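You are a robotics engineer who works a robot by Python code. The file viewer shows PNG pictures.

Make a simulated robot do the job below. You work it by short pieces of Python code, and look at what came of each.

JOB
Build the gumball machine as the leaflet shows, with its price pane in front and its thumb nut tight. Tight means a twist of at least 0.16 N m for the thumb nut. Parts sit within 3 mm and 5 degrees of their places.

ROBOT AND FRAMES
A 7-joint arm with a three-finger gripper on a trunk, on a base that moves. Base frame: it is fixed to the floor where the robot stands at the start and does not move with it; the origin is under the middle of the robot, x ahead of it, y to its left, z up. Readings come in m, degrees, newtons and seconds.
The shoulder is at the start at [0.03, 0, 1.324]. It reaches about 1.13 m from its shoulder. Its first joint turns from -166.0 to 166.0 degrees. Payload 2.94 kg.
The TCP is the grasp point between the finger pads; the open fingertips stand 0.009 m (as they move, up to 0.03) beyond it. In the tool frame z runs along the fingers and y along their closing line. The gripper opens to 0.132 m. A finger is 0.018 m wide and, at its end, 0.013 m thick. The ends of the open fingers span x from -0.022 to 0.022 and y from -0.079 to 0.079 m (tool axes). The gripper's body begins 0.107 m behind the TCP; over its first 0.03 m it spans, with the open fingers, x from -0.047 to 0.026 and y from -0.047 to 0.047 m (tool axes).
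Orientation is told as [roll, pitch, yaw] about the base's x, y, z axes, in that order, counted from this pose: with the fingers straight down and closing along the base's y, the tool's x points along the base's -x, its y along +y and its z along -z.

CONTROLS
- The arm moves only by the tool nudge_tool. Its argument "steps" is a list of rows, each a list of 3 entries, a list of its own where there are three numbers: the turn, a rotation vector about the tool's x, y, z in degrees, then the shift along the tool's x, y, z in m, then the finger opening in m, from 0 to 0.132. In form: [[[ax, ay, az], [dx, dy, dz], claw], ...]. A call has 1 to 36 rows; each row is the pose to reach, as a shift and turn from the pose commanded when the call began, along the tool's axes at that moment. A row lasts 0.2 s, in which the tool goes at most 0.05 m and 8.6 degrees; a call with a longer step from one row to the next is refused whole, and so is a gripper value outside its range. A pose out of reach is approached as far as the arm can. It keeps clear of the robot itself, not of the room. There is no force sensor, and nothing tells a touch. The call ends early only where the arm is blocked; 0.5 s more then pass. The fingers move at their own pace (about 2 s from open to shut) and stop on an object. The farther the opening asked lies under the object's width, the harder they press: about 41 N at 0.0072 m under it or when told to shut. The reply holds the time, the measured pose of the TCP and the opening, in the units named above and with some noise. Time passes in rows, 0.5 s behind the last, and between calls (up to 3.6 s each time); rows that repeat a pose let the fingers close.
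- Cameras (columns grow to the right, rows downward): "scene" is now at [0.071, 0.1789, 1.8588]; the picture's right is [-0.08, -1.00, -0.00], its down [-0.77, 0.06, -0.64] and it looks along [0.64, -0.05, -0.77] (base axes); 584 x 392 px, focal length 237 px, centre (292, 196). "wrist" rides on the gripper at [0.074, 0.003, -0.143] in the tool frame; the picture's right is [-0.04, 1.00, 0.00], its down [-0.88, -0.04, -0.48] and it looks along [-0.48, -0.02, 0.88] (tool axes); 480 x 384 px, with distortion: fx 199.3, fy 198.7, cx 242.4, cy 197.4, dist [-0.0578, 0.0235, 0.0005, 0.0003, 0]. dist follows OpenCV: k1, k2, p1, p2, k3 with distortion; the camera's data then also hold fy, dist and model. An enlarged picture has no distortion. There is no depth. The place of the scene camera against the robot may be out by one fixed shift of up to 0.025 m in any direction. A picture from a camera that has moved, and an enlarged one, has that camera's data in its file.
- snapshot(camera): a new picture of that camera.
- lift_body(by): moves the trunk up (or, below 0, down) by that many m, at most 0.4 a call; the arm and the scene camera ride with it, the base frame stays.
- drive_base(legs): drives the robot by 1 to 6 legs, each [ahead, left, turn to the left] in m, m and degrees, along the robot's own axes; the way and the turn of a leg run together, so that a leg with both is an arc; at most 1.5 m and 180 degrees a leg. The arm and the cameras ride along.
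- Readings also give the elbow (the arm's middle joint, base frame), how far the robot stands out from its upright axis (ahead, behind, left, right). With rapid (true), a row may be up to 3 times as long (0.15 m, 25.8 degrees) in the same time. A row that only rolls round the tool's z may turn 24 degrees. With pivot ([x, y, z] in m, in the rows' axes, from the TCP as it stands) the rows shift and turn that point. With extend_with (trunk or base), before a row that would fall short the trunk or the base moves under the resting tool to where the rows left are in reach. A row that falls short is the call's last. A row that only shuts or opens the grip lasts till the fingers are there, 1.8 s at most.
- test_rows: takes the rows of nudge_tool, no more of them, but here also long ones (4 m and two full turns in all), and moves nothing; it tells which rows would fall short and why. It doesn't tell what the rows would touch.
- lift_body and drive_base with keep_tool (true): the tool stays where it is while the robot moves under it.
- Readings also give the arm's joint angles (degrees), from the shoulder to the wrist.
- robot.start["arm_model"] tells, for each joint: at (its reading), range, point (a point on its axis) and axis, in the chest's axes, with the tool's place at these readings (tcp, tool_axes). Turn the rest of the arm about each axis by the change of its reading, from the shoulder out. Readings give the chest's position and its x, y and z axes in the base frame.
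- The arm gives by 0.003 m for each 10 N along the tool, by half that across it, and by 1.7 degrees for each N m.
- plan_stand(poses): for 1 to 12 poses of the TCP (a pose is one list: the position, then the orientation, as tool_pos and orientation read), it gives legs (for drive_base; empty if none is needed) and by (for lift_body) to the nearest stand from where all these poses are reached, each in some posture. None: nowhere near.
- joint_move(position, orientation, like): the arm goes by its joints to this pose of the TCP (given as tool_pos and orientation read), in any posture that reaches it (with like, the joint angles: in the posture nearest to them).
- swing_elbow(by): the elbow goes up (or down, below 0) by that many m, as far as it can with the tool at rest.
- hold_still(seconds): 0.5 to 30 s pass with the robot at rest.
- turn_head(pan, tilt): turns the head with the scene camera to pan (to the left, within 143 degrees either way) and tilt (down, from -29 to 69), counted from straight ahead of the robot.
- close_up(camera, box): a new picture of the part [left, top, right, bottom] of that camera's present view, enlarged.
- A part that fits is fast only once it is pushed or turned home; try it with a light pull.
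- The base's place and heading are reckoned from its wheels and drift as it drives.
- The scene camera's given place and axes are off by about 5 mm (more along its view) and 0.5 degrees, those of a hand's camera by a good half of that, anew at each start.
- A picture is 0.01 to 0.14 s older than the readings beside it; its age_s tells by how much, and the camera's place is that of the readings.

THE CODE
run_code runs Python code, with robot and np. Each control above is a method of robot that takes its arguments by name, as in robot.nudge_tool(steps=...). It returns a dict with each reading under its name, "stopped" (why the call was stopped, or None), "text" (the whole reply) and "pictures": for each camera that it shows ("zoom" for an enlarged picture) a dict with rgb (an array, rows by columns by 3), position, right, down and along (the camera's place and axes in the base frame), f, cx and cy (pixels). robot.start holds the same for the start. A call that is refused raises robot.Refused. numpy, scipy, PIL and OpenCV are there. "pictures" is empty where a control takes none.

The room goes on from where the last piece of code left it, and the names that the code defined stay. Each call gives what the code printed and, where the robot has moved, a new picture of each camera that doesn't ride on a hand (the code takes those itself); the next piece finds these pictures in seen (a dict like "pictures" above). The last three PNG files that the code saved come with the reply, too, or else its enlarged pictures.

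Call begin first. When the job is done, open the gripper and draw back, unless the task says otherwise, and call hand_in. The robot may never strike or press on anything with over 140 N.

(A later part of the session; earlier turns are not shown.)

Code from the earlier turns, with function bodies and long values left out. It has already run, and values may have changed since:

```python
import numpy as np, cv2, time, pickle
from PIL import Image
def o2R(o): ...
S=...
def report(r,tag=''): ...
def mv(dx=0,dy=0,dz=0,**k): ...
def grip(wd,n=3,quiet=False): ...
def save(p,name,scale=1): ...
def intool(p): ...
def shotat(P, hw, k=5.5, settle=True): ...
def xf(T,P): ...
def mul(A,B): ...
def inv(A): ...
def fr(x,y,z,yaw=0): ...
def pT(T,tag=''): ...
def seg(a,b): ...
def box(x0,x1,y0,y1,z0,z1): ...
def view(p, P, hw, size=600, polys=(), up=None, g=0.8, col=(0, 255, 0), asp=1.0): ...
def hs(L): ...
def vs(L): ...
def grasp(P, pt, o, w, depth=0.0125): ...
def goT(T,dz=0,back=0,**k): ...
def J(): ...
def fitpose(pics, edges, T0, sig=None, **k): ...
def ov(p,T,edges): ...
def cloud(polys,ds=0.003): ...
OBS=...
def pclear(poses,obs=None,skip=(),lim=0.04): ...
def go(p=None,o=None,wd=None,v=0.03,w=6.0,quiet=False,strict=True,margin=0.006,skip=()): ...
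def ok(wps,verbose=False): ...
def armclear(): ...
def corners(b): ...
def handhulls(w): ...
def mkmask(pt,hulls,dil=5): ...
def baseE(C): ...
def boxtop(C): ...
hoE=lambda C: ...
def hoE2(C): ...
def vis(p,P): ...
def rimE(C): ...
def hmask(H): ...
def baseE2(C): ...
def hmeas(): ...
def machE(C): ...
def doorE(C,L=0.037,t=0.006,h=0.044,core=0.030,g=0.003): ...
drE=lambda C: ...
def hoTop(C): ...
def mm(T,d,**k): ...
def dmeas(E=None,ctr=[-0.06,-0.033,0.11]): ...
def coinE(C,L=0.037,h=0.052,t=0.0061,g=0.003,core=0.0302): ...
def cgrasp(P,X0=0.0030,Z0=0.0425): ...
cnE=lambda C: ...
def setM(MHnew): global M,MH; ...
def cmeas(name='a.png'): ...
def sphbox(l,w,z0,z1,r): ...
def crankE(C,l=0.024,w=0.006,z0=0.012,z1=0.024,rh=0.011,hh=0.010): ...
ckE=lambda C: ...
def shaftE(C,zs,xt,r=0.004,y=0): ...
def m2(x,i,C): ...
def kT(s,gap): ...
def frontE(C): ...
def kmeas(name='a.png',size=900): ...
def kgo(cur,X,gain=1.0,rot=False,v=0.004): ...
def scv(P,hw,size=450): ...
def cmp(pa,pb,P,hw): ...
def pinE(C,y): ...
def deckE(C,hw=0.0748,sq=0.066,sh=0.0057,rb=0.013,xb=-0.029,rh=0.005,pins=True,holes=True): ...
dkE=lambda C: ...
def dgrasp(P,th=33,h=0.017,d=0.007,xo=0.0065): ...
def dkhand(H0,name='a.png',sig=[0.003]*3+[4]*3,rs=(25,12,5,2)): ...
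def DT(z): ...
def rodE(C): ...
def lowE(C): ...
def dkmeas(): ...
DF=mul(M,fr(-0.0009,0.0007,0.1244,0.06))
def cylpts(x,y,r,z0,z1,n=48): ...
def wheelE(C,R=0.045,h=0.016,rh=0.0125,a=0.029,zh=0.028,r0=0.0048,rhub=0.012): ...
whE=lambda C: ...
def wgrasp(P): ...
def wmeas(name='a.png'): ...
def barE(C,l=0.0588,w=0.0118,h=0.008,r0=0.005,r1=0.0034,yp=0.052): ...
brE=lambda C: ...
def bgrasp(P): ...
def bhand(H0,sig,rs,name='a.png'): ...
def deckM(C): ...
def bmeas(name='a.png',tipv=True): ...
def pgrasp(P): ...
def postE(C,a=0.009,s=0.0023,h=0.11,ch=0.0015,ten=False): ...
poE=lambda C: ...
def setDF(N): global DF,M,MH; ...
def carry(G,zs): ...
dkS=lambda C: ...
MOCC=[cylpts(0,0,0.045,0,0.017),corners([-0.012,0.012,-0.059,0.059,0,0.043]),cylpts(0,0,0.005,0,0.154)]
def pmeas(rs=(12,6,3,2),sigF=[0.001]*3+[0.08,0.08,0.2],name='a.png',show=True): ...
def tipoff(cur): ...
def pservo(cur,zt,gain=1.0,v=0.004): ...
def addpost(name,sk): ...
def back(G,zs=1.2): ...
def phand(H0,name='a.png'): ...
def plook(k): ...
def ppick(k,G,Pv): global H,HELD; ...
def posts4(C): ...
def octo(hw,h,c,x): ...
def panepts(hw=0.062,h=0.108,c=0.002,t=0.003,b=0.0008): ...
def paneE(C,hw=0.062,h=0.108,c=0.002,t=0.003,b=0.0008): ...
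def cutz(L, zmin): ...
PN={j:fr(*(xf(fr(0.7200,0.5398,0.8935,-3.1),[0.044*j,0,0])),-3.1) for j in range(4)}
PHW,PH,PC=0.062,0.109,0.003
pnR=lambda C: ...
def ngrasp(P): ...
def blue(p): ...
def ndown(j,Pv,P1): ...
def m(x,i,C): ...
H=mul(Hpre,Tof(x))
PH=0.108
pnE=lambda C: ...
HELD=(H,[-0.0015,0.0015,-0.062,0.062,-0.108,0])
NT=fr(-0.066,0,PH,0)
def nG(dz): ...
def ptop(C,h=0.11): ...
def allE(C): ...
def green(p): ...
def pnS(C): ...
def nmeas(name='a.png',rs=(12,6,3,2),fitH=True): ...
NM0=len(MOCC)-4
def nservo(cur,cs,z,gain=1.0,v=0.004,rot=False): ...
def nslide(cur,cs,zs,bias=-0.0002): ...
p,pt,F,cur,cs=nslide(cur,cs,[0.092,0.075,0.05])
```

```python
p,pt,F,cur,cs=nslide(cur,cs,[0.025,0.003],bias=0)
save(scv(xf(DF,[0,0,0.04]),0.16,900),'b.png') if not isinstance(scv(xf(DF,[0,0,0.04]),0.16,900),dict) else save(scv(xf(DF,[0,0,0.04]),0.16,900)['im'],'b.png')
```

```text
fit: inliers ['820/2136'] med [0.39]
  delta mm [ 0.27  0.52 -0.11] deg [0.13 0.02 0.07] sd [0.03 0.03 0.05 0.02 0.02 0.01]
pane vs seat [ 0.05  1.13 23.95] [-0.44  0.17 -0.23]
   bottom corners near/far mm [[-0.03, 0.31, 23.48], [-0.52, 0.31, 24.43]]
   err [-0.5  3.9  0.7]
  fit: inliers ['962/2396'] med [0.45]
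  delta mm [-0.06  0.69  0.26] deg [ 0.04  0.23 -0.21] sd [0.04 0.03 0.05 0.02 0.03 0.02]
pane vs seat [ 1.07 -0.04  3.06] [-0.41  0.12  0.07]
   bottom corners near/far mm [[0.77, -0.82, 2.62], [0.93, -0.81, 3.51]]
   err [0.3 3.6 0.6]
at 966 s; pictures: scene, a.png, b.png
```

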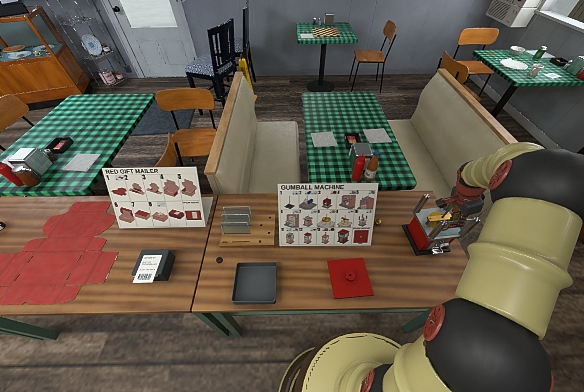

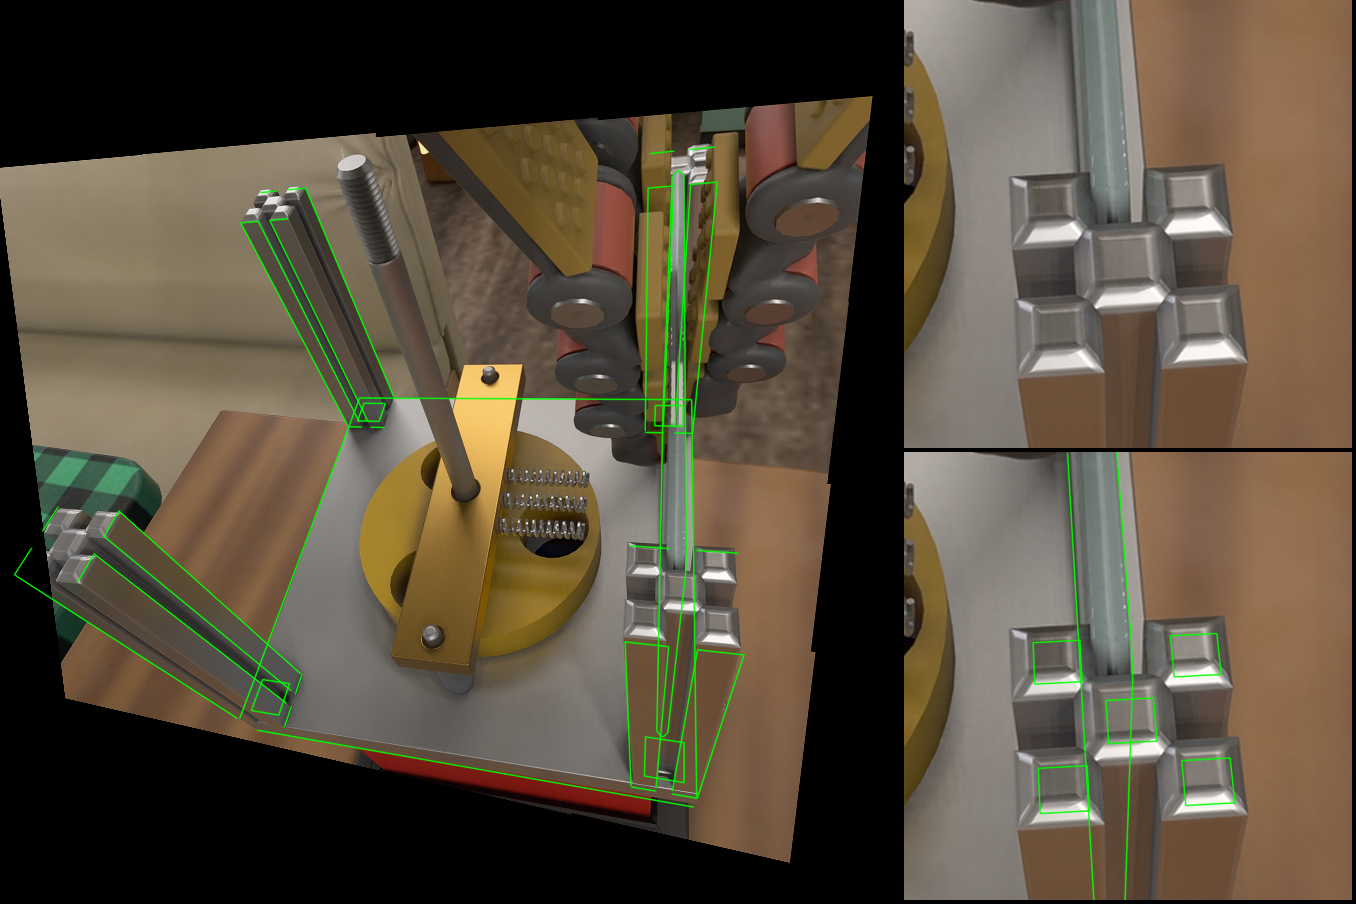

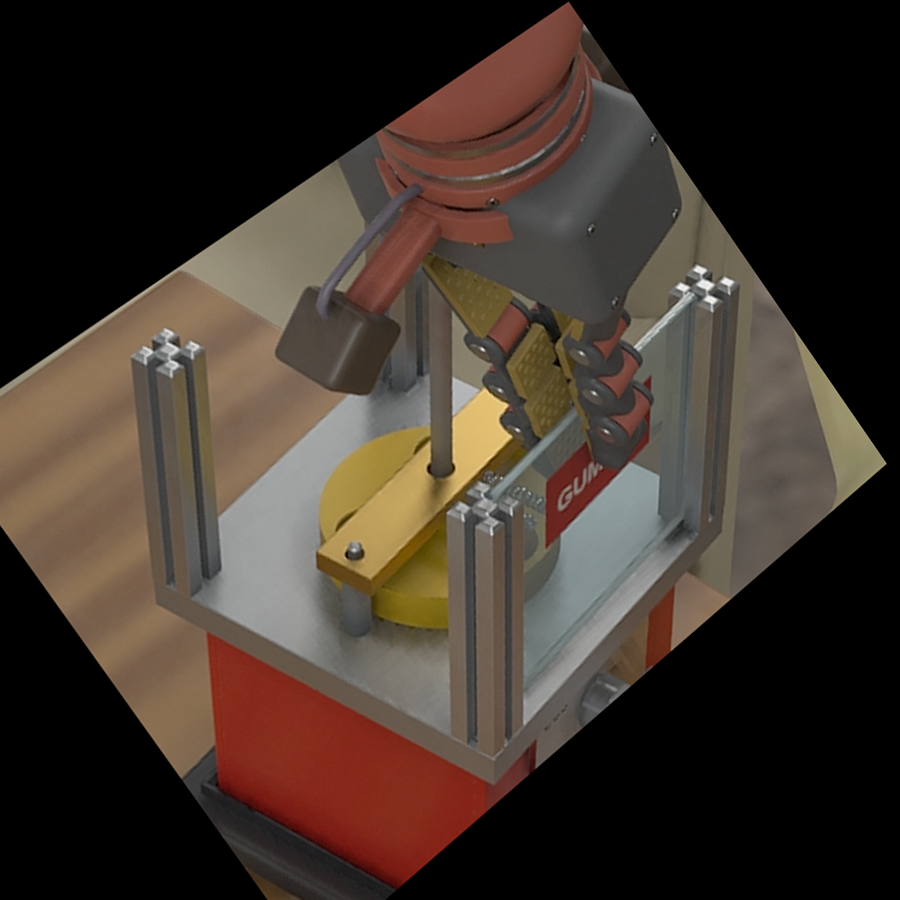

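```python
mm(DF,[-0.9,0.2,-3.6],v=0.002); p,pt,F,cur,cs=nmeas(rs=(8,4,2))
a=np.array(Image.open('a.png'))
def nrelease(name):
    global HELD
    grip(0.024,5); HELD=None
    OBS[name]=(xf(mul(DF,NT),cloud(box(-0.0015,0.0015,-0.062,0.062,-0.108,0))),0.0)
    mv(dz=0.05,v=0.012,margin=0.002); mv(dz=0.1,v=0.03)
nrelease('m_g0')
def nlook(j,pitch=-20):
    G=ngrasp(PN[j]); back(G,1.2); grip(0.026,3); goT(G,dz=0.045); armclear()
    p=shotat(xf(PN[j],corners([0,0,-0.062,0.062,-0.1,0])),0.02,k=5.75)
    P1=fitpose([blue(p)],pnR,PN[j],sig=[0.002,0.0015,0.001,0.15,1,0.5],rs=(10,5,3),step=3)
    pT(P1); Pv=vis(p,P1); pT(Pv); G=ngrasp(Pv); pclear([(G[0],G[1],0.026)],skip=('g%d'%j,))
    return p,P1,Pv,view(p,xf(P1,[0,0.02,-0.02]),0.035,400,asp=2.25,polys=ov(p,P1,pnR))['im']
j=1
p,P1,Pv,im=nlook(j)
save(hs([a,im]),'a.png')
```

```text
pos [0.6164, -0.339, 1.0288] ori [-0.5, -20.2, -87.6] w 0.003 err [-0.2  3.   3.7] [-0.1 -0.1 -0.4] 
  fit: inliers ['842/2409'] med [0.55]
  delta mm [ 0.19 -0.34  0.53] deg [-0.11  0.04 -0.17] sd [0.03 0.03 0.05 0.02 0.02 0.02]
pane vs seat [ 0.66 -0.11  1.75] [-0.06  0.27 -0.08]
   bottom corners near/far mm [[0.25, -0.22, 1.69], [0.07, -0.22, 1.81]]
 pos [0.6172, -0.3395, 1.0275] ori [-0.7, -20.1, -87.0] w 0.0242 err [0.6 2.5 2.4] [0.  0.1 0.2] 
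 pos [0.617, -0.3385, 1.0767] ori [-0.7, -20.1, -87.0] w 0.0242 err [0.4 3.5 1.6] [0.  0.1 0.2] 
 pos [0.6161, -0.3379, 1.1745] ori [-0.7, -20.1, -87.0] w 0.0242 err [-0.5  4.1 -0.6] [0.  0.1 0.2] 
 pos [0.7648, 0.5441, 1.2029] ori [0.3, -20.4, -93.4] w 0.0254 err [0.6 1.8 2.9] [-0.4 -0.3 -0.2] 
 pos [0.7649, 0.544, 0.9386] ori [0.3, -20.4, -93.5] w 0.0254 err [0.7 1.7 0.8] [-0.4 -0.3 -0.3] 
  arm clear {} joints [-37.3, 58.5, 19.9, 38.9, -15.8, 76.4, 137.0] chest z 1.2275
  fit: inliers ['325/354'] med [0.22]
  delta mm [ 0.86 -0.55  0.67] deg [-0.   -0.08  0.07] sd [0.03 0.78 0.69 0.15 0.06 0.03]
 [764.77 536.82 894.17] [-0.   -0.08 -3.03]
 [763.95 535.09 893.76] [ 0.41  0.18 -2.8 ]
  clear {'g2': (np.float64(9.3), 'fing', 0)}
at 985 s; pictures: scene, a.png
```

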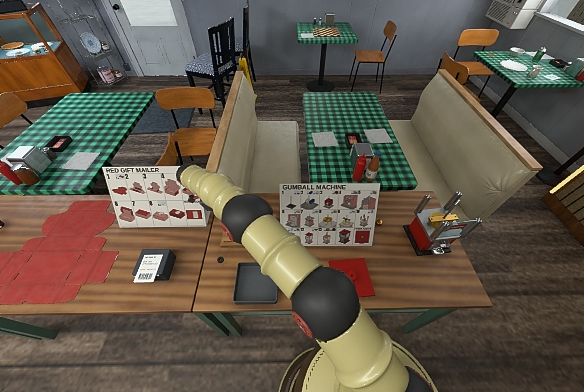

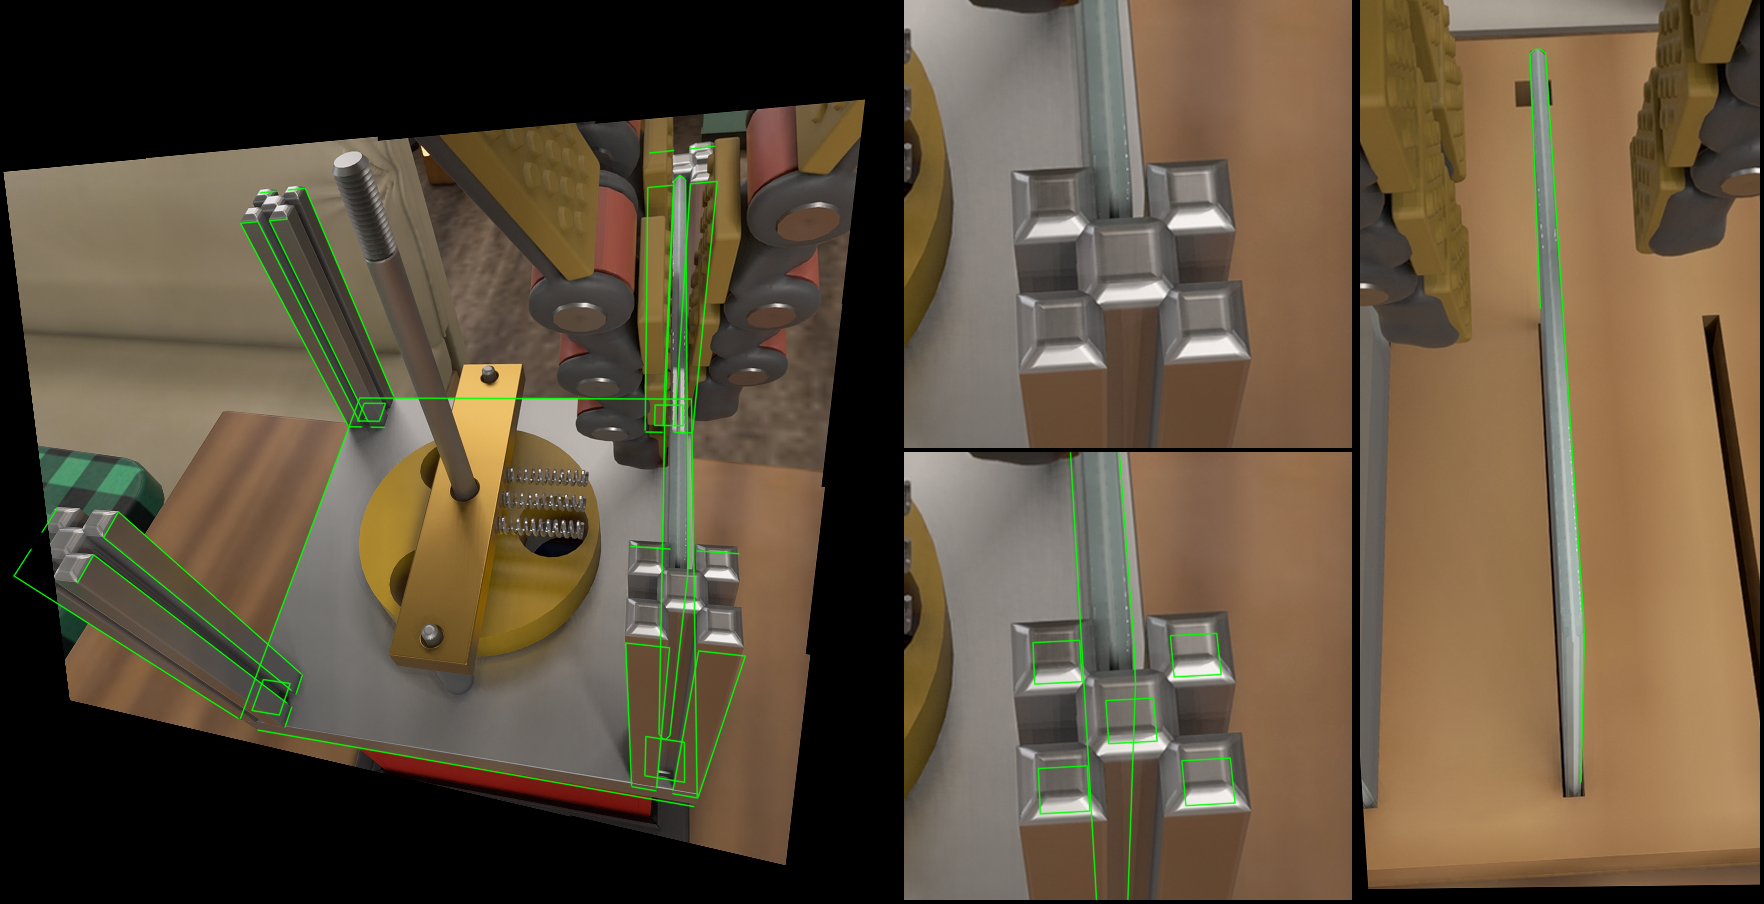

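```python
def npick(j,Pv,P1):
    global H,HELD
    p,pt,Hpre=ndown(j,Pv,P1)
    grip(0.010,3,quiet=True); grip(0.0,5)
    assert 0.0015<S.r['width']<0.0045
    mv(dz=0.022,v=0.004,margin=0.002,quiet=True); mv(dz=0.04,v=0.015,margin=0.002,quiet=True); mv(dz=0.05,v=0.02,margin=0.002)
    p=shotat(xf(mul((S.p,S.R),Hpre),corners([0,0,-0.062,0.062,-0.11,0])),0.015,k=5.75); pt=intool(p)
    H=fitpose([pt],pnE,Hpre,sig=[0.0007,0.0003,0.0003,0.1,0.5,0.5],rs=(6,3,2),step=3,mask=mkmask(pt,handhulls(0.003),2))
    HELD=(H,[-0.0015,0.0015,-0.062,0.062,-0.11,0])
    save(hs([view(pt,xf(H,[0,0.02,-0.01]),0.03,300,asp=2.8,polys=ov(pt,H,pnE))['im']]+[vs([view(pt,xf(H,c),0.008,400,polys=ov(pt,H,pnE))['im'] for c in ([0,-0.062,0],[0,0.062,-0.108])])]),'b.png')
npick(j,Pv,P1)
NT=fr(0.066,0,PH,0)
mv(dz=0.07); G=nG(0.135); carry(G,1.25); goT(G); armclear()
p,pt,F,cur,cs=nmeas()
```

```text
pos [0.7657, 0.543, 0.891] ori [0.3, -19.9, -92.9] w 0.0254 err [ 1.5  3.1 -2.1] [-0.3 -0.4  0. ] 
  fit: inliers ['390/413'] med [0.22]
  delta mm [ 0.76  0.35 -0.5 ] deg [ 0.04 -0.02 -0.03] sd [0.02 0.53 0.39 0.14 0.04 0.02]
grip centre in tool mm [-1.2   0.18 13.85] normal [-0.13 57.3   0.19]
 pos [0.7646, 0.5434, 0.8922] ori [0.0, -19.6, -92.9] w 0.0028 err [ 0.4  3.5 -0.9] [-0.  -0.2 -0.1] 
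 pos [0.7629, 0.5427, 1.0046] ori [0.0, -19.6, -92.9] w 0.0028 err [-1.3  2.8 -0.5] [-0.  -0.2 -0.1] 
  fit: inliers ['293/645'] med [0.38]
  delta mm [-0.2   0.13 -0.07] deg [-0.01 -0.22  0.22] sd [0.03 0.22 0.28 0.09 0.03 0.03]
 pos [0.764, 0.5422, 1.0738] ori [-0.1, -19.7, -92.9] w 0.0028 err [-0.2  2.3 -1.3] [-0.1 -0.1 -0.1] 
 pos [0.7474, -0.3275, 1.1626] ori [0.1, -20.1, -87.7] w 0.0028 err [-0.9  4.9  0.6] [-0.2 -0.2 -0.2] 
  arm clear {} joints [32.1, 29.6, 21.5, 59.6, -19.3, 58.9, 64.8] chest z 1.2239
  fit: inliers ['574/1320'] med [0.46]
  delta mm [ 0.19  0.19 -0.73] deg [0.18 0.   0.14] sd [0.04 0.05 0.12 0.04 0.04 0.03]
pane vs seat [ -0.9    4.37 136.28] [-0.34 -0.16 -0.23]
   bottom corners near/far mm [[-0.35, 3.72, 135.91], [-0.84, 3.73, 136.65]]
at 1009 s; pictures: scene, b.png, a.png
```

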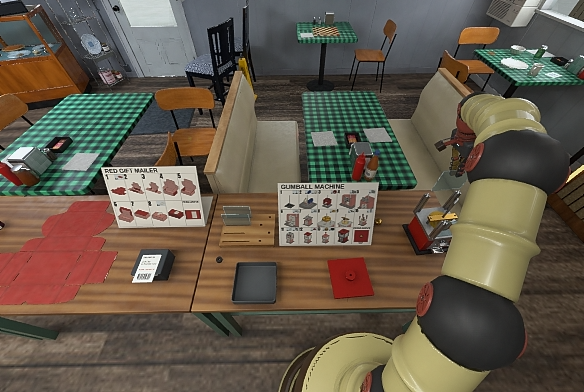

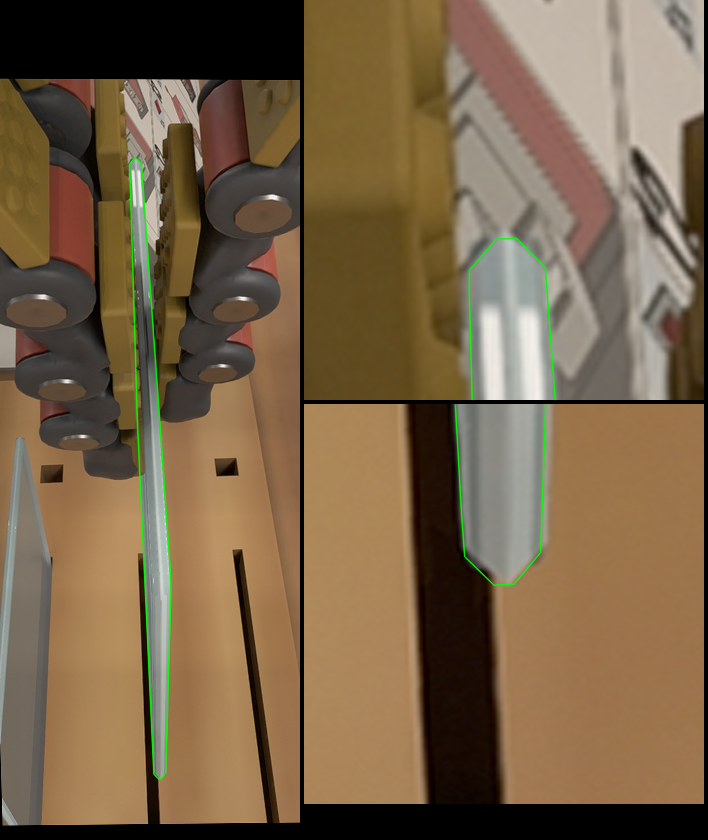

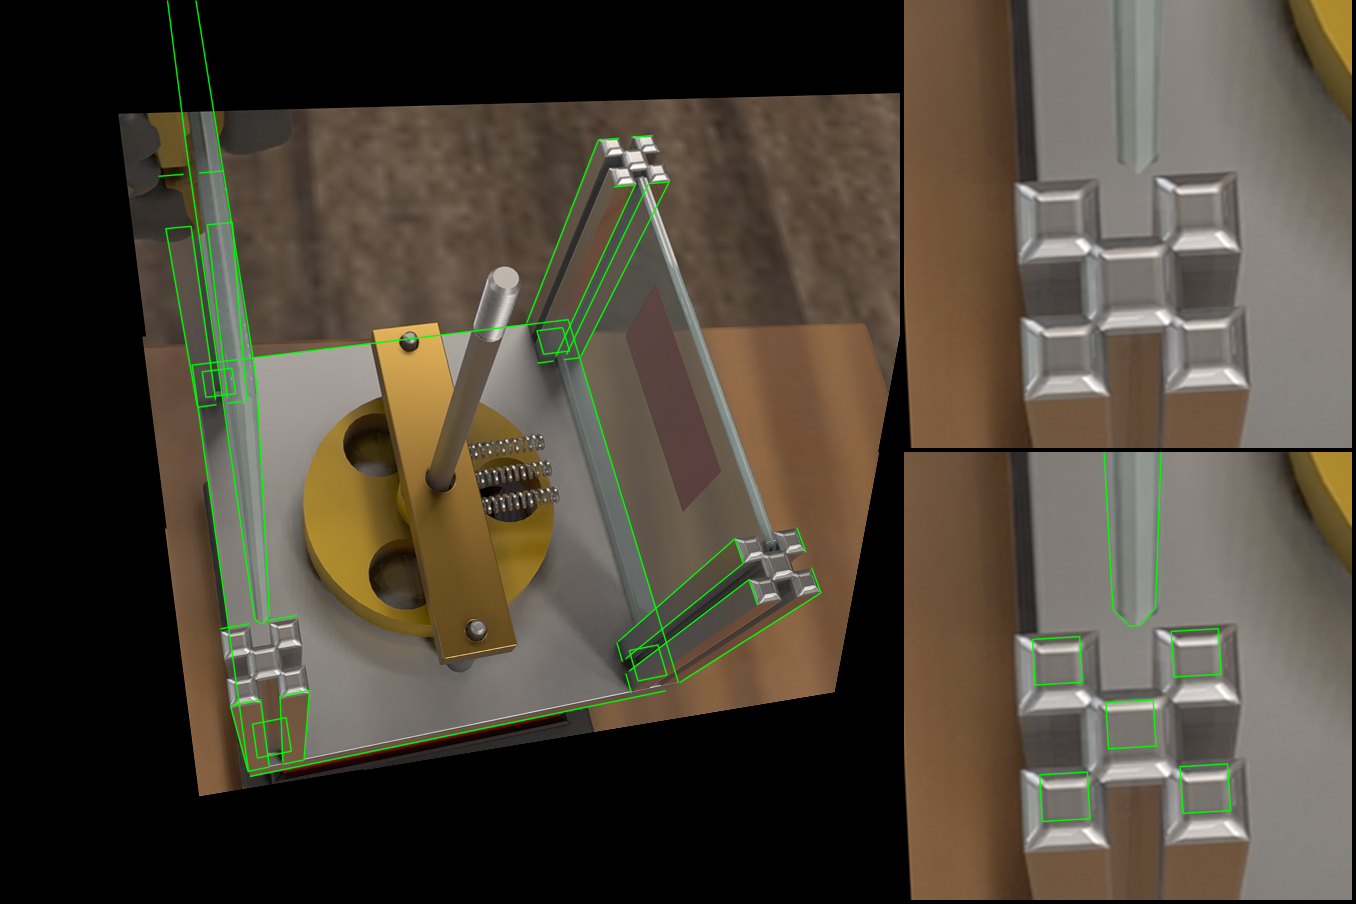

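```python
nservo(cur,cs,0.119,v=0.006,rot=True); p,pt,F,cur,cs=nmeas()
cs[:,0]-=0.0002
nservo(cur,cs,0.1135,gain=0.8,v=0.003); p,pt,F,cur,cs=nmeas()
```

```text
fit: inliers ['568/1402'] med [0.56]
  delta mm [ 0.38  0.07 -0.22] deg [ 0.16 -0.05  0.08] sd [0.05 0.06 0.11 0.04 0.04 0.03]
pane vs seat [  1.39  -0.66 119.12] [0.14 0.05 0.06]
   bottom corners near/far mm [[1.24, -0.4, 119.26], [1.37, -0.4, 118.97]]
  fit: inliers ['583/1426'] med [0.5]
  delta mm [-0.53 -0.43 -0.34] deg [0.12 0.01 0.07] sd [0.04 0.05 0.1  0.03 0.04 0.03]
pane vs seat [  0.34  -0.68 114.08] [0.05 0.03 0.04]
   bottom corners near/far mm [[0.25, -0.6, 114.13], [0.33, -0.6, 114.02]]
at 1012 s; pictures: scene, a.png
```

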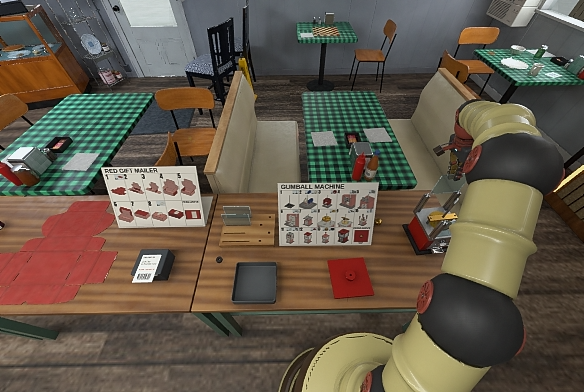

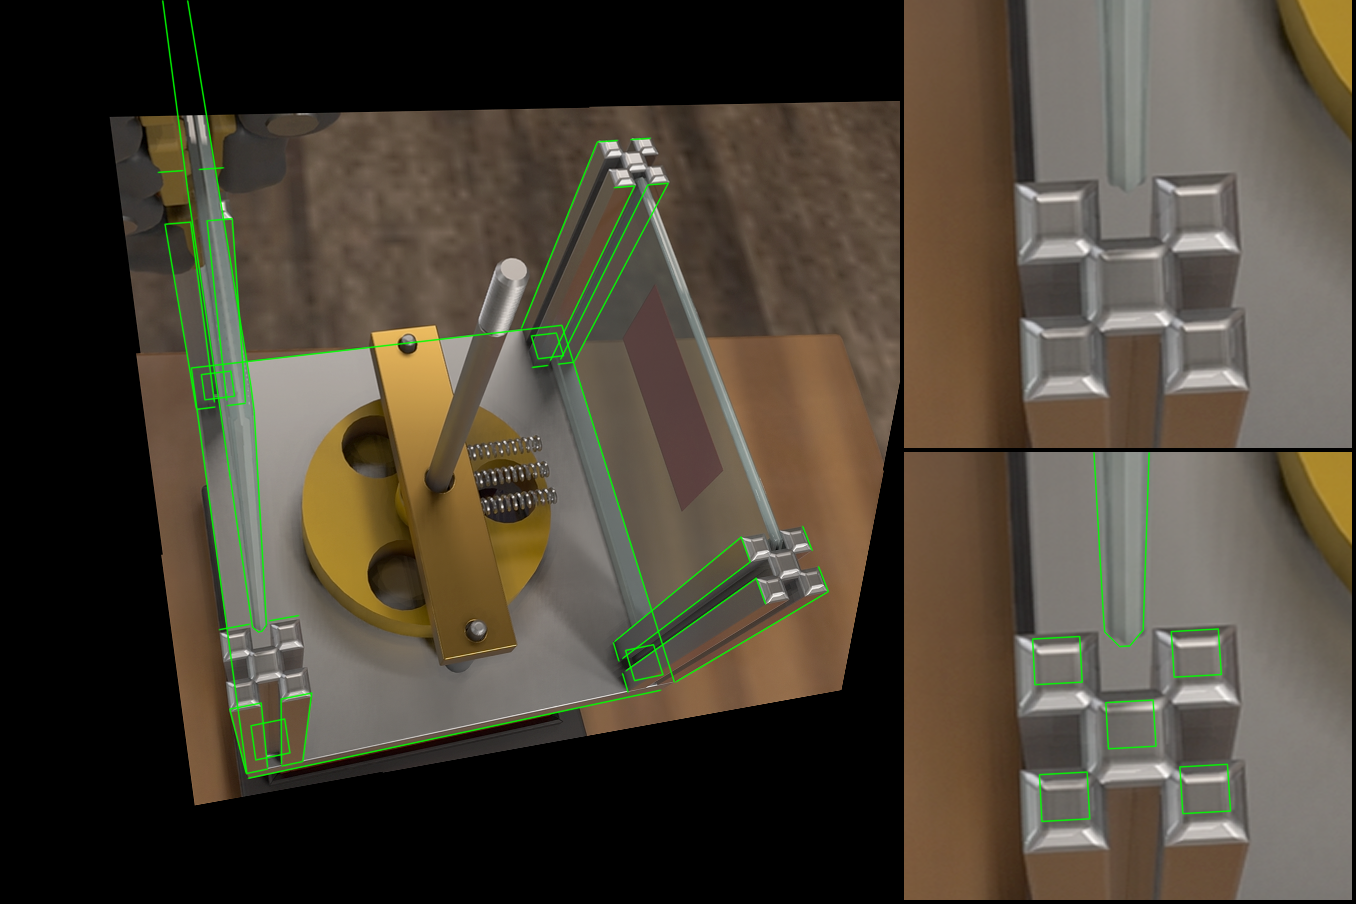

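```python
cs[:,0]-=0.0002; cs[:,1]-=0.0003
nservo(cur,cs,0.103,gain=0.8,v=0.002); p,pt,F,cur,cs=nmeas(); report(S.r)
if abs(cs[:,2].mean()-0.103)<0.0015:
    p,pt,F,cur,cs=nslide(cur,cs,[0.09,0.07,0.045],bias=0)
```

```text
fit: inliers ['578/1481'] med [0.54]
  delta mm [ 0.36  0.38 -0.74] deg [ 0.17 -0.09  0.08] sd [0.04 0.06 0.1  0.04 0.03 0.02]
pane vs seat [  0.18  -0.47 102.7 ] [0.14 0.05 0.07]
   bottom corners near/far mm [[0.02, -0.21, 102.85], [0.17, -0.21, 102.55]]
 pos [0.7484, -0.3329, 1.129] ori [-0.1, -19.7, -87.3] w 0.0028 err [0.1 2.8 1. ] [-0.1 -0.1 -0.1] 
  fit: inliers ['621/1555'] med [0.61]
  delta mm [-0.2  -0.69 -0.46] deg [ 0.06 -0.09  0.1 ] sd [0.04 0.05 0.09 0.04 0.03 0.02]
pane vs seat [-0.49  0.02 89.52] [0.12 0.06 0.03]
   bottom corners near/far mm [[-0.63, 0.25, 89.65], [-0.57, 0.25, 89.39]]
   err [-2.1  3.2  0.9]
  fit: inliers ['619/1686'] med [0.64]
  delta mm [-0.2   0.03 -0.74] deg [ 0.1  -0.01  0.03] sd [0.04 0.05 0.08 0.03 0.03 0.02]
pane vs seat [ 0.6   0.44 69.75] [0.12 0.04 0.08]
   bottom corners near/far mm [[0.44, 0.67, 69.88], [0.61, 0.67, 69.62]]
   err [-0.2  3.6  0.8]
  fit: inliers ['660/1883'] med [0.66]
  delta mm [ 0.36 -0.53 -0.09] deg [ 0.05 -0.02  0.07] sd [0.04 0.04 0.07 0.03 0.03 0.02]
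pane vs seat [-0.17  0.21 45.  ] [0.16 0.04 0.08]
   bottom corners near/far mm [[-0.32, 0.51, 45.17], [-0.16, 0.51, 44.83]]
   err [0.3 3.2 1.1]
at 1020 s; pictures: scene, a.png
```

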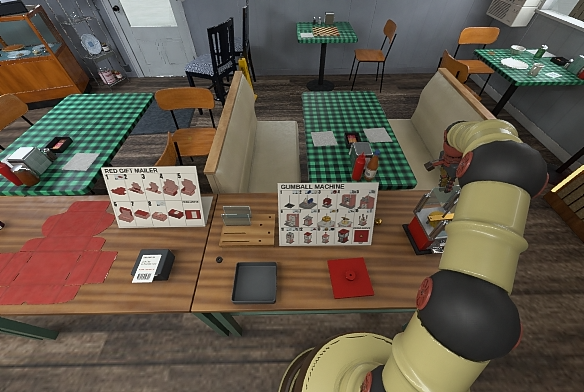

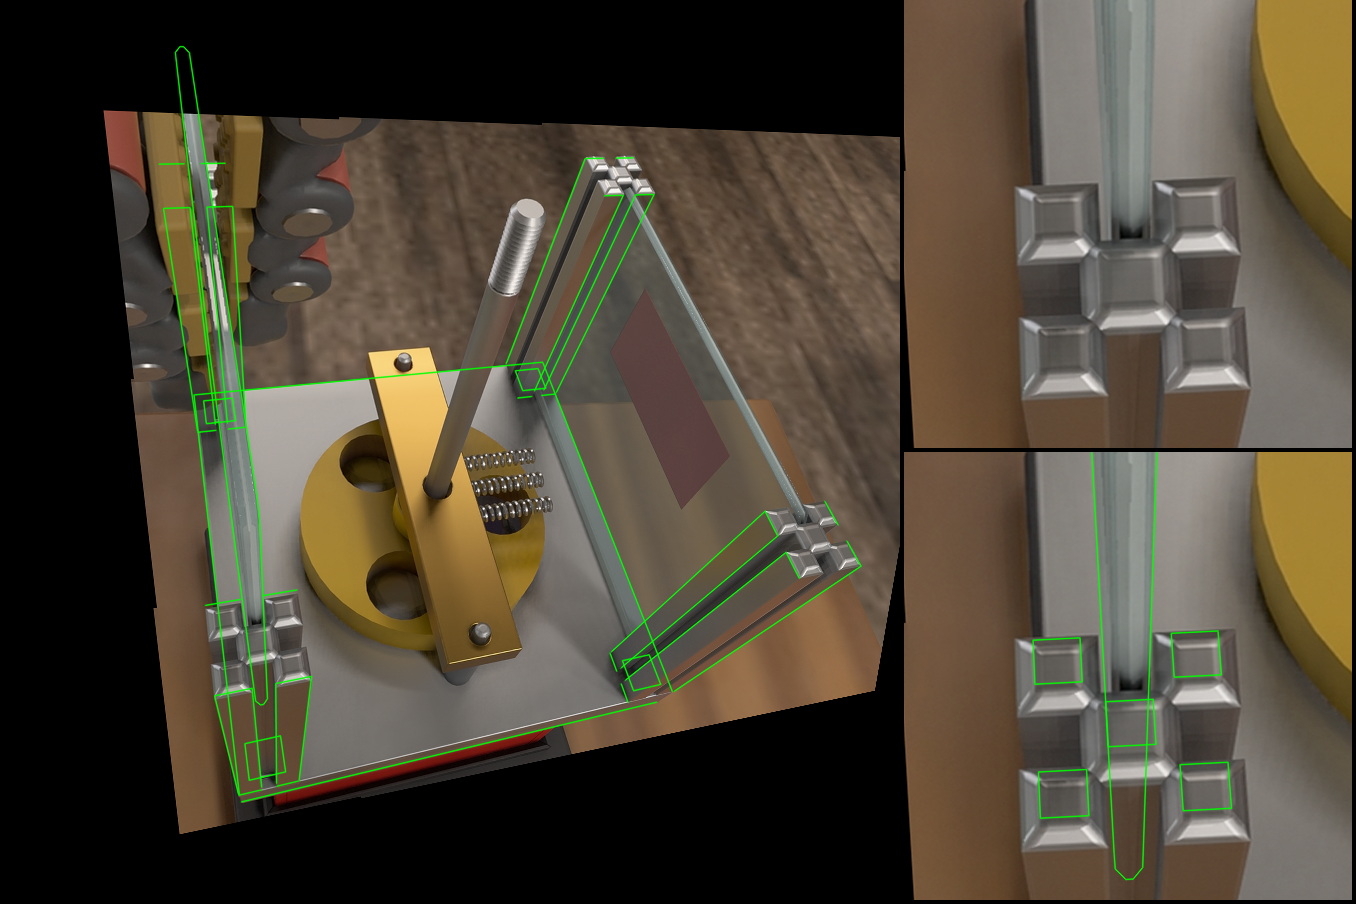

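```python
p,pt,F,cur,cs=nslide(cur,cs,[0.022,0.004],bias=0)
if abs(cs[:,2].mean()-0.004)<0.002:
    mid=xf(cur,[0,0,-0.054]); mm(DF,[-mid[0]*700,-mid[1]*700,-cs[:,2].mean()*1000-0.3],v=0.002); p,pt,F,cur,cs=nmeas(rs=(8,4,2))
```

```text
fit: inliers ['791/2116'] med [0.32]
  delta mm [ 0.81 -0.18  0.05] deg [ 0.03 -0.09  0.11] sd [0.03 0.03 0.05 0.02 0.03 0.01]
pane vs seat [ 0.04 -1.09 21.54] [0.18 0.07 0.03]
   bottom corners near/far mm [[-0.13, -0.76, 21.74], [-0.07, -0.76, 21.35]]
   err [0.8 2.6 0.4]
  fit: inliers ['858/2325'] med [0.47]
  delta mm [ 0.58 -0.16 -0.91] deg [ 0.1  -0.18  0.08] sd [0.04 0.04 0.08 0.02 0.03 0.02]
pane vs seat [0.26 0.22 4.25] [0.16 0.14 0.09]
   bottom corners near/far mm [[-0.09, 0.53, 4.43], [0.1, 0.53, 4.07]]
   err [-0.1  3.  -0. ]
 pos [0.7476, -0.3334, 1.0288] ori [-0.1, -19.7, -87.3] w 0.0028 err [-0.8  2.6  2.8] [-0.1 -0.1 -0.1] 
  fit: inliers ['813/2349'] med [0.45]
  delta mm [-0.16 -0.43  0.17] deg [-0.01 -0.04  0.08] sd [0.03 0.03 0.05 0.02 0.02 0.02]
pane vs seat [-0.1  -0.    1.84] [0.27 0.06 0.05]
   bottom corners near/far mm [[-0.27, 0.51, 2.14], [-0.16, 0.51, 1.55]]
at 1026 s; pictures: scene, a.png
```

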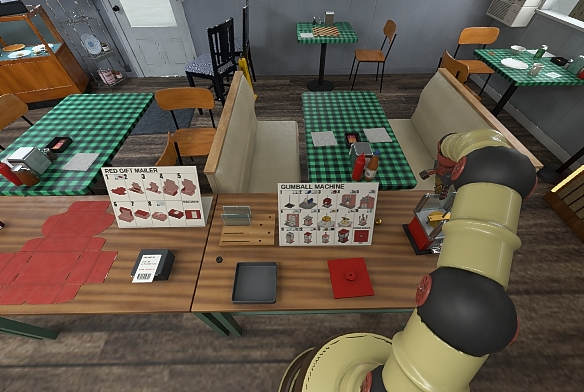

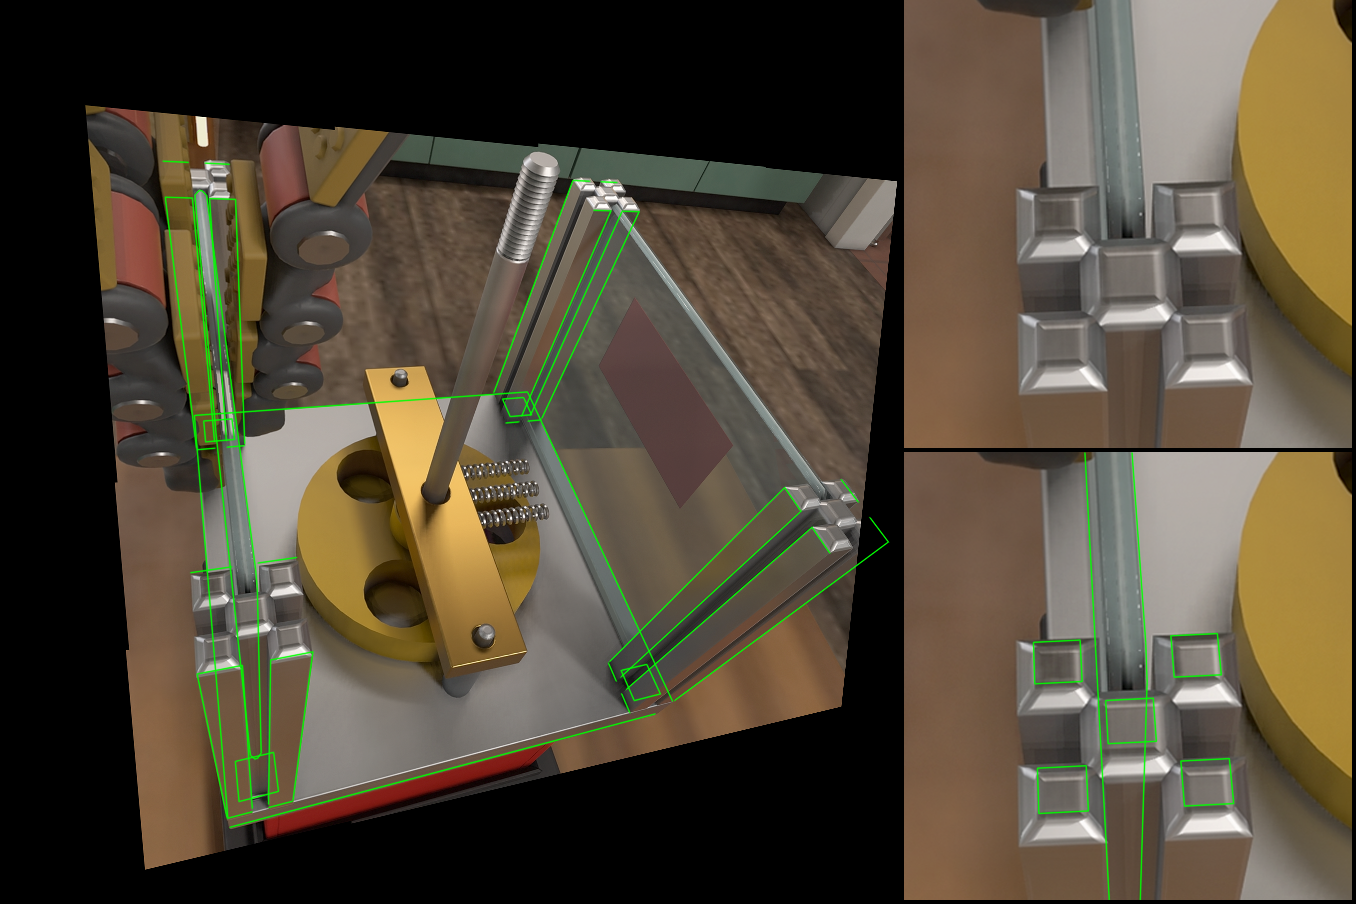

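```python
mm(DF,[0,0,1.2],v=0.002)
nrelease('m_g1')
go([0.68,-0.2,1.2],quiet=True); go([0.62,0.1,1.2],quiet=True,v=0.04); go([0.72,0.45,1.15],o2R([0,-20,-93]),v=0.04)
for j in (2,3):
    G=ngrasp(PN[j]); print(j,ok([(G[0]+[0,0,0.11],G[1]),(G[0],G[1])],True))
J()
save(scv(xf(DF,[0,0,0.02]),0.17,900),'b.png') if not isinstance(scv(xf(DF,[0,0,0.04]),0.16,900),dict) else save(scv(xf(DF,[0,0,0.02]),0.17,900)['im'],'b.png')
```

```text
pos [0.7477, -0.3334, 1.0287] ori [-0.1, -19.7, -87.3] w 0.0028 err [-0.7  2.6  1.5] [-0.1 -0.1 -0.1] 
 pos [0.7472, -0.3322, 1.0283] ori [-0.1, -19.5, -87.4] w 0.0238 err [-1.2  3.8  1.1] [ 0.1 -0.1 -0.2] 
 pos [0.7484, -0.3324, 1.0769] ori [0.0, -19.6, -87.3] w 0.0238 err [ 0.   3.6 -0.3] [ 0.  -0.2 -0. ] 
 pos [0.7492, -0.3338, 1.1787] ori [0.0, -19.5, -87.3] w 0.0238 err [0.8 2.2 1.5] [ 0.1 -0.2 -0. ] 
 pos [0.7205, 0.4551, 1.1507] ori [0.1, -20.5, -92.7] w 0.0238 err [0.5 5.1 0.7] [-0.5 -0.1  0.3] 
every row is in reach
2 True
would fall short: row 1, 2 (row 1: the arm is stretched; short by 0.017 m and 0.0 degrees; no clear posture reaches the last pose from here; it does with the base 0.1 m ahead and 0.0 to the left; it does with the tool turned by [30.0, -2.0, 0.0] degrees about the base axes; with extend_with the robot looks for a place from which the rows are in reach)
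3 False
[-33.8, 30.2, 22.4, 59.0, -16.4, 81.0, 131.7] [0.3873, 0.3147, 1.5213]
at 1039 s; pictures: scene, b.png
```

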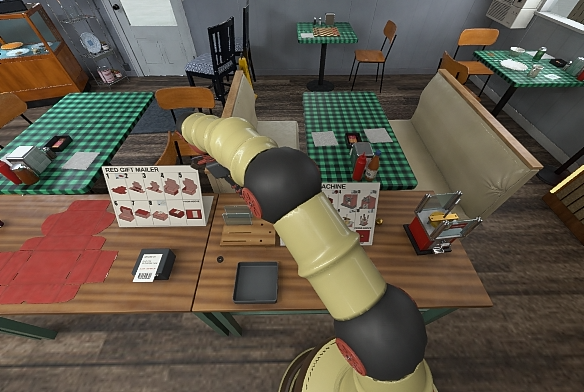

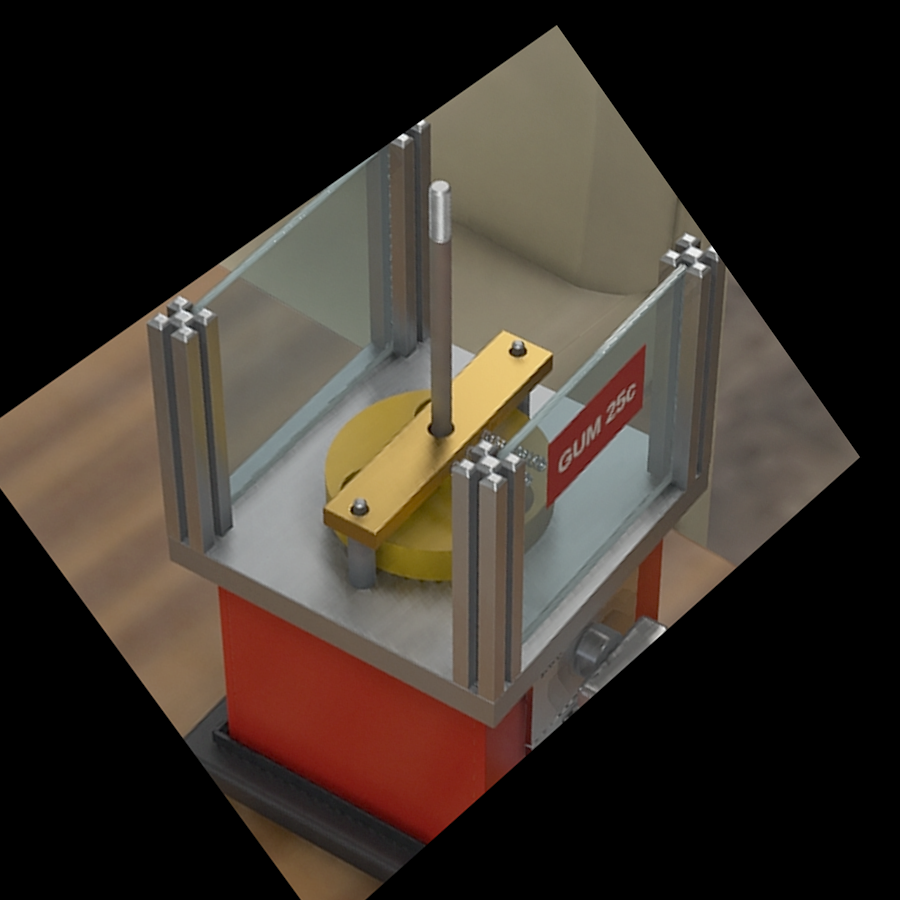

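```python
NP=-14
def ngrasp(P): return grasp(P,[0,0,-0.014],[0,NP,-90],0.003)
def nlook(j):
    G=ngrasp(PN[j]); grip(0.026,3); go([G[0][0],G[0][1],1.1],G[1]); goT(G,dz=0.045); armclear()
    p=shotat(xf(PN[j],corners([0,0,-0.062,0.062,-0.1,0])),0.02,k=5.75)
    P1=fitpose([blue(p)],pnR,PN[j],sig=[0.002,0.0015,0.001,0.15,1,0.5],rs=(10,5,3),step=3)
    pT(P1); Pv=vis(p,P1); pT(Pv); G=ngrasp(Pv); pclear([(G[0],G[1],0.026)],skip=('g%d'%j,))
    return p,P1,Pv,view(p,xf(P1,[0,0.02,-0.02]),0.035,400,asp=2.25,polys=ov(p,P1,pnR))['im']
j=2
p,P1,Pv,im=nlook(j); save(im,'a.png')
```

```text
pos [0.7204, 0.4548, 1.1509] ori [0.0, -20.2, -93.2] w 0.0256 err [0.4 4.8 0.9] [-0.2  0.  -0.2] 
 pos [0.8078, 0.5423, 1.0998] ori [0.1, -14.0, -93.2] w 0.0256 err [-0.3  3.8 -0.2] [-0.  -0.1 -0.1] 
 pos [0.8097, 0.5431, 0.9354] ori [0.2, -14.0, -93.2] w 0.0256 err [ 1.6  4.6 -2.9] [-0.  -0.2 -0.1] 
  arm clear {} joints [-33.9, 62.8, 15.8, 34.9, -11.5, 74.9, 131.6] chest z 1.2244
  fit: inliers ['308/335'] med [0.23]
  delta mm [1.63 0.05 0.56] deg [ 0.   -0.1   0.05] sd [0.03 0.67 0.68 0.15 0.07 0.03]
 [809.5  535.   894.06] [ 0.   -0.1  -3.05]
 [807.1  530.64 896.09] [ 0.01  0.08 -2.99]
  clear {'g3': (np.float64(10.0), 'fing', 0)}
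at 1045 s; pictures: scene, a.png
```

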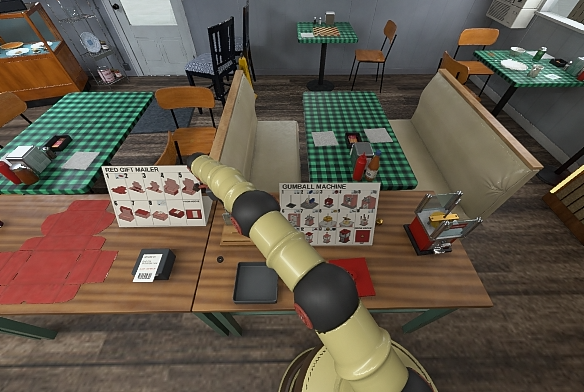

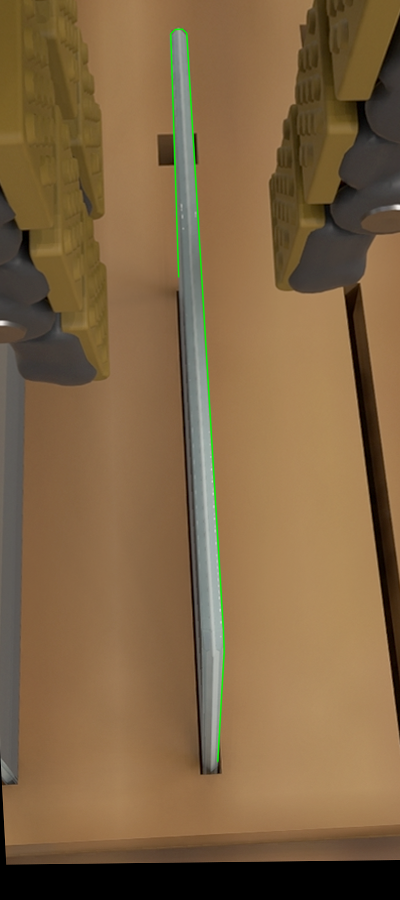

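```python
npick(j,Pv,P1)
NT=fr(0,-0.066,PH,90)
G=nG(0.135)
go([S.p[0]-0.04,S.p[1]-0.02,1.1]); carry(G,1.25); J(); goT(G); armclear()
p,pt,F,cur,cs=nmeas()
```

```text
pos [0.8088, 0.5373, 0.8944] ori [0.2, -14.0, -93.2] w 0.0256 err [ 1.5  3.2 -1.5] [-0.  -0.3 -0.2] 
  fit: inliers ['377/403'] med [0.23]
  delta mm [-0.45  0.06 -0.08] deg [ 0.04 -0.04 -0.04] sd [0.02 0.46 0.41 0.15 0.05 0.03]
grip centre in tool mm [ 1.5   0.14 14.4 ] normal [ 0.09 57.3   0.03]
 pos [0.8083, 0.5374, 0.8958] ori [0.0, -14.1, -93.2] w 0.0028 err [ 1.   3.3 -0.1] [-0.1 -0.1 -0.2] 
 pos [0.8082, 0.5353, 1.0079] ori [0.0, -14.1, -93.2] w 0.0028 err [0.9 1.2 0. ] [-0.1 -0.1 -0.2] 
  fit: inliers ['337/628'] med [0.24]
  delta mm [-0.09  0.11 -0.02] deg [ 0.02 -0.06 -0.09] sd [0.03 0.25 0.29 0.1  0.03 0.03]
 pos [0.7672, 0.517, 1.0999] ori [0.0, -14.1, -93.2] w 0.0028 err [-0.1  2.9 -0.1] [-0.1 -0.1 -0.2] 
[48.9, 31.9, 14.1, 53.1, 11.6, 71.7, -53.7] [0.3358, -0.0918, 1.5399]
 pos [0.6816, -0.4025, 1.1649] ori [-0.1, -14.3, 2.7] w 0.0028 err [-2.   4.6  1.2] [-0.1 -0.3  0.1] 
  arm clear {} joints [48.9, 32.0, 19.1, 57.7, 12.5, 62.4, -55.9] chest z 1.2231
  fit: inliers ['487/1186'] med [0.44]
  delta mm [-0.91  1.15  0.52] deg [0.04 0.01 0.27] sd [0.05 0.05 0.14 0.04 0.05 0.03]
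pane vs seat [  3.48   1.16 135.51] [-0.22  0.08 -0.17]
   bottom corners near/far mm [[3.52, 0.74, 135.27], [3.14, 0.74, 135.75]]
at 1071 s; pictures: scene, b.png, a.png
```

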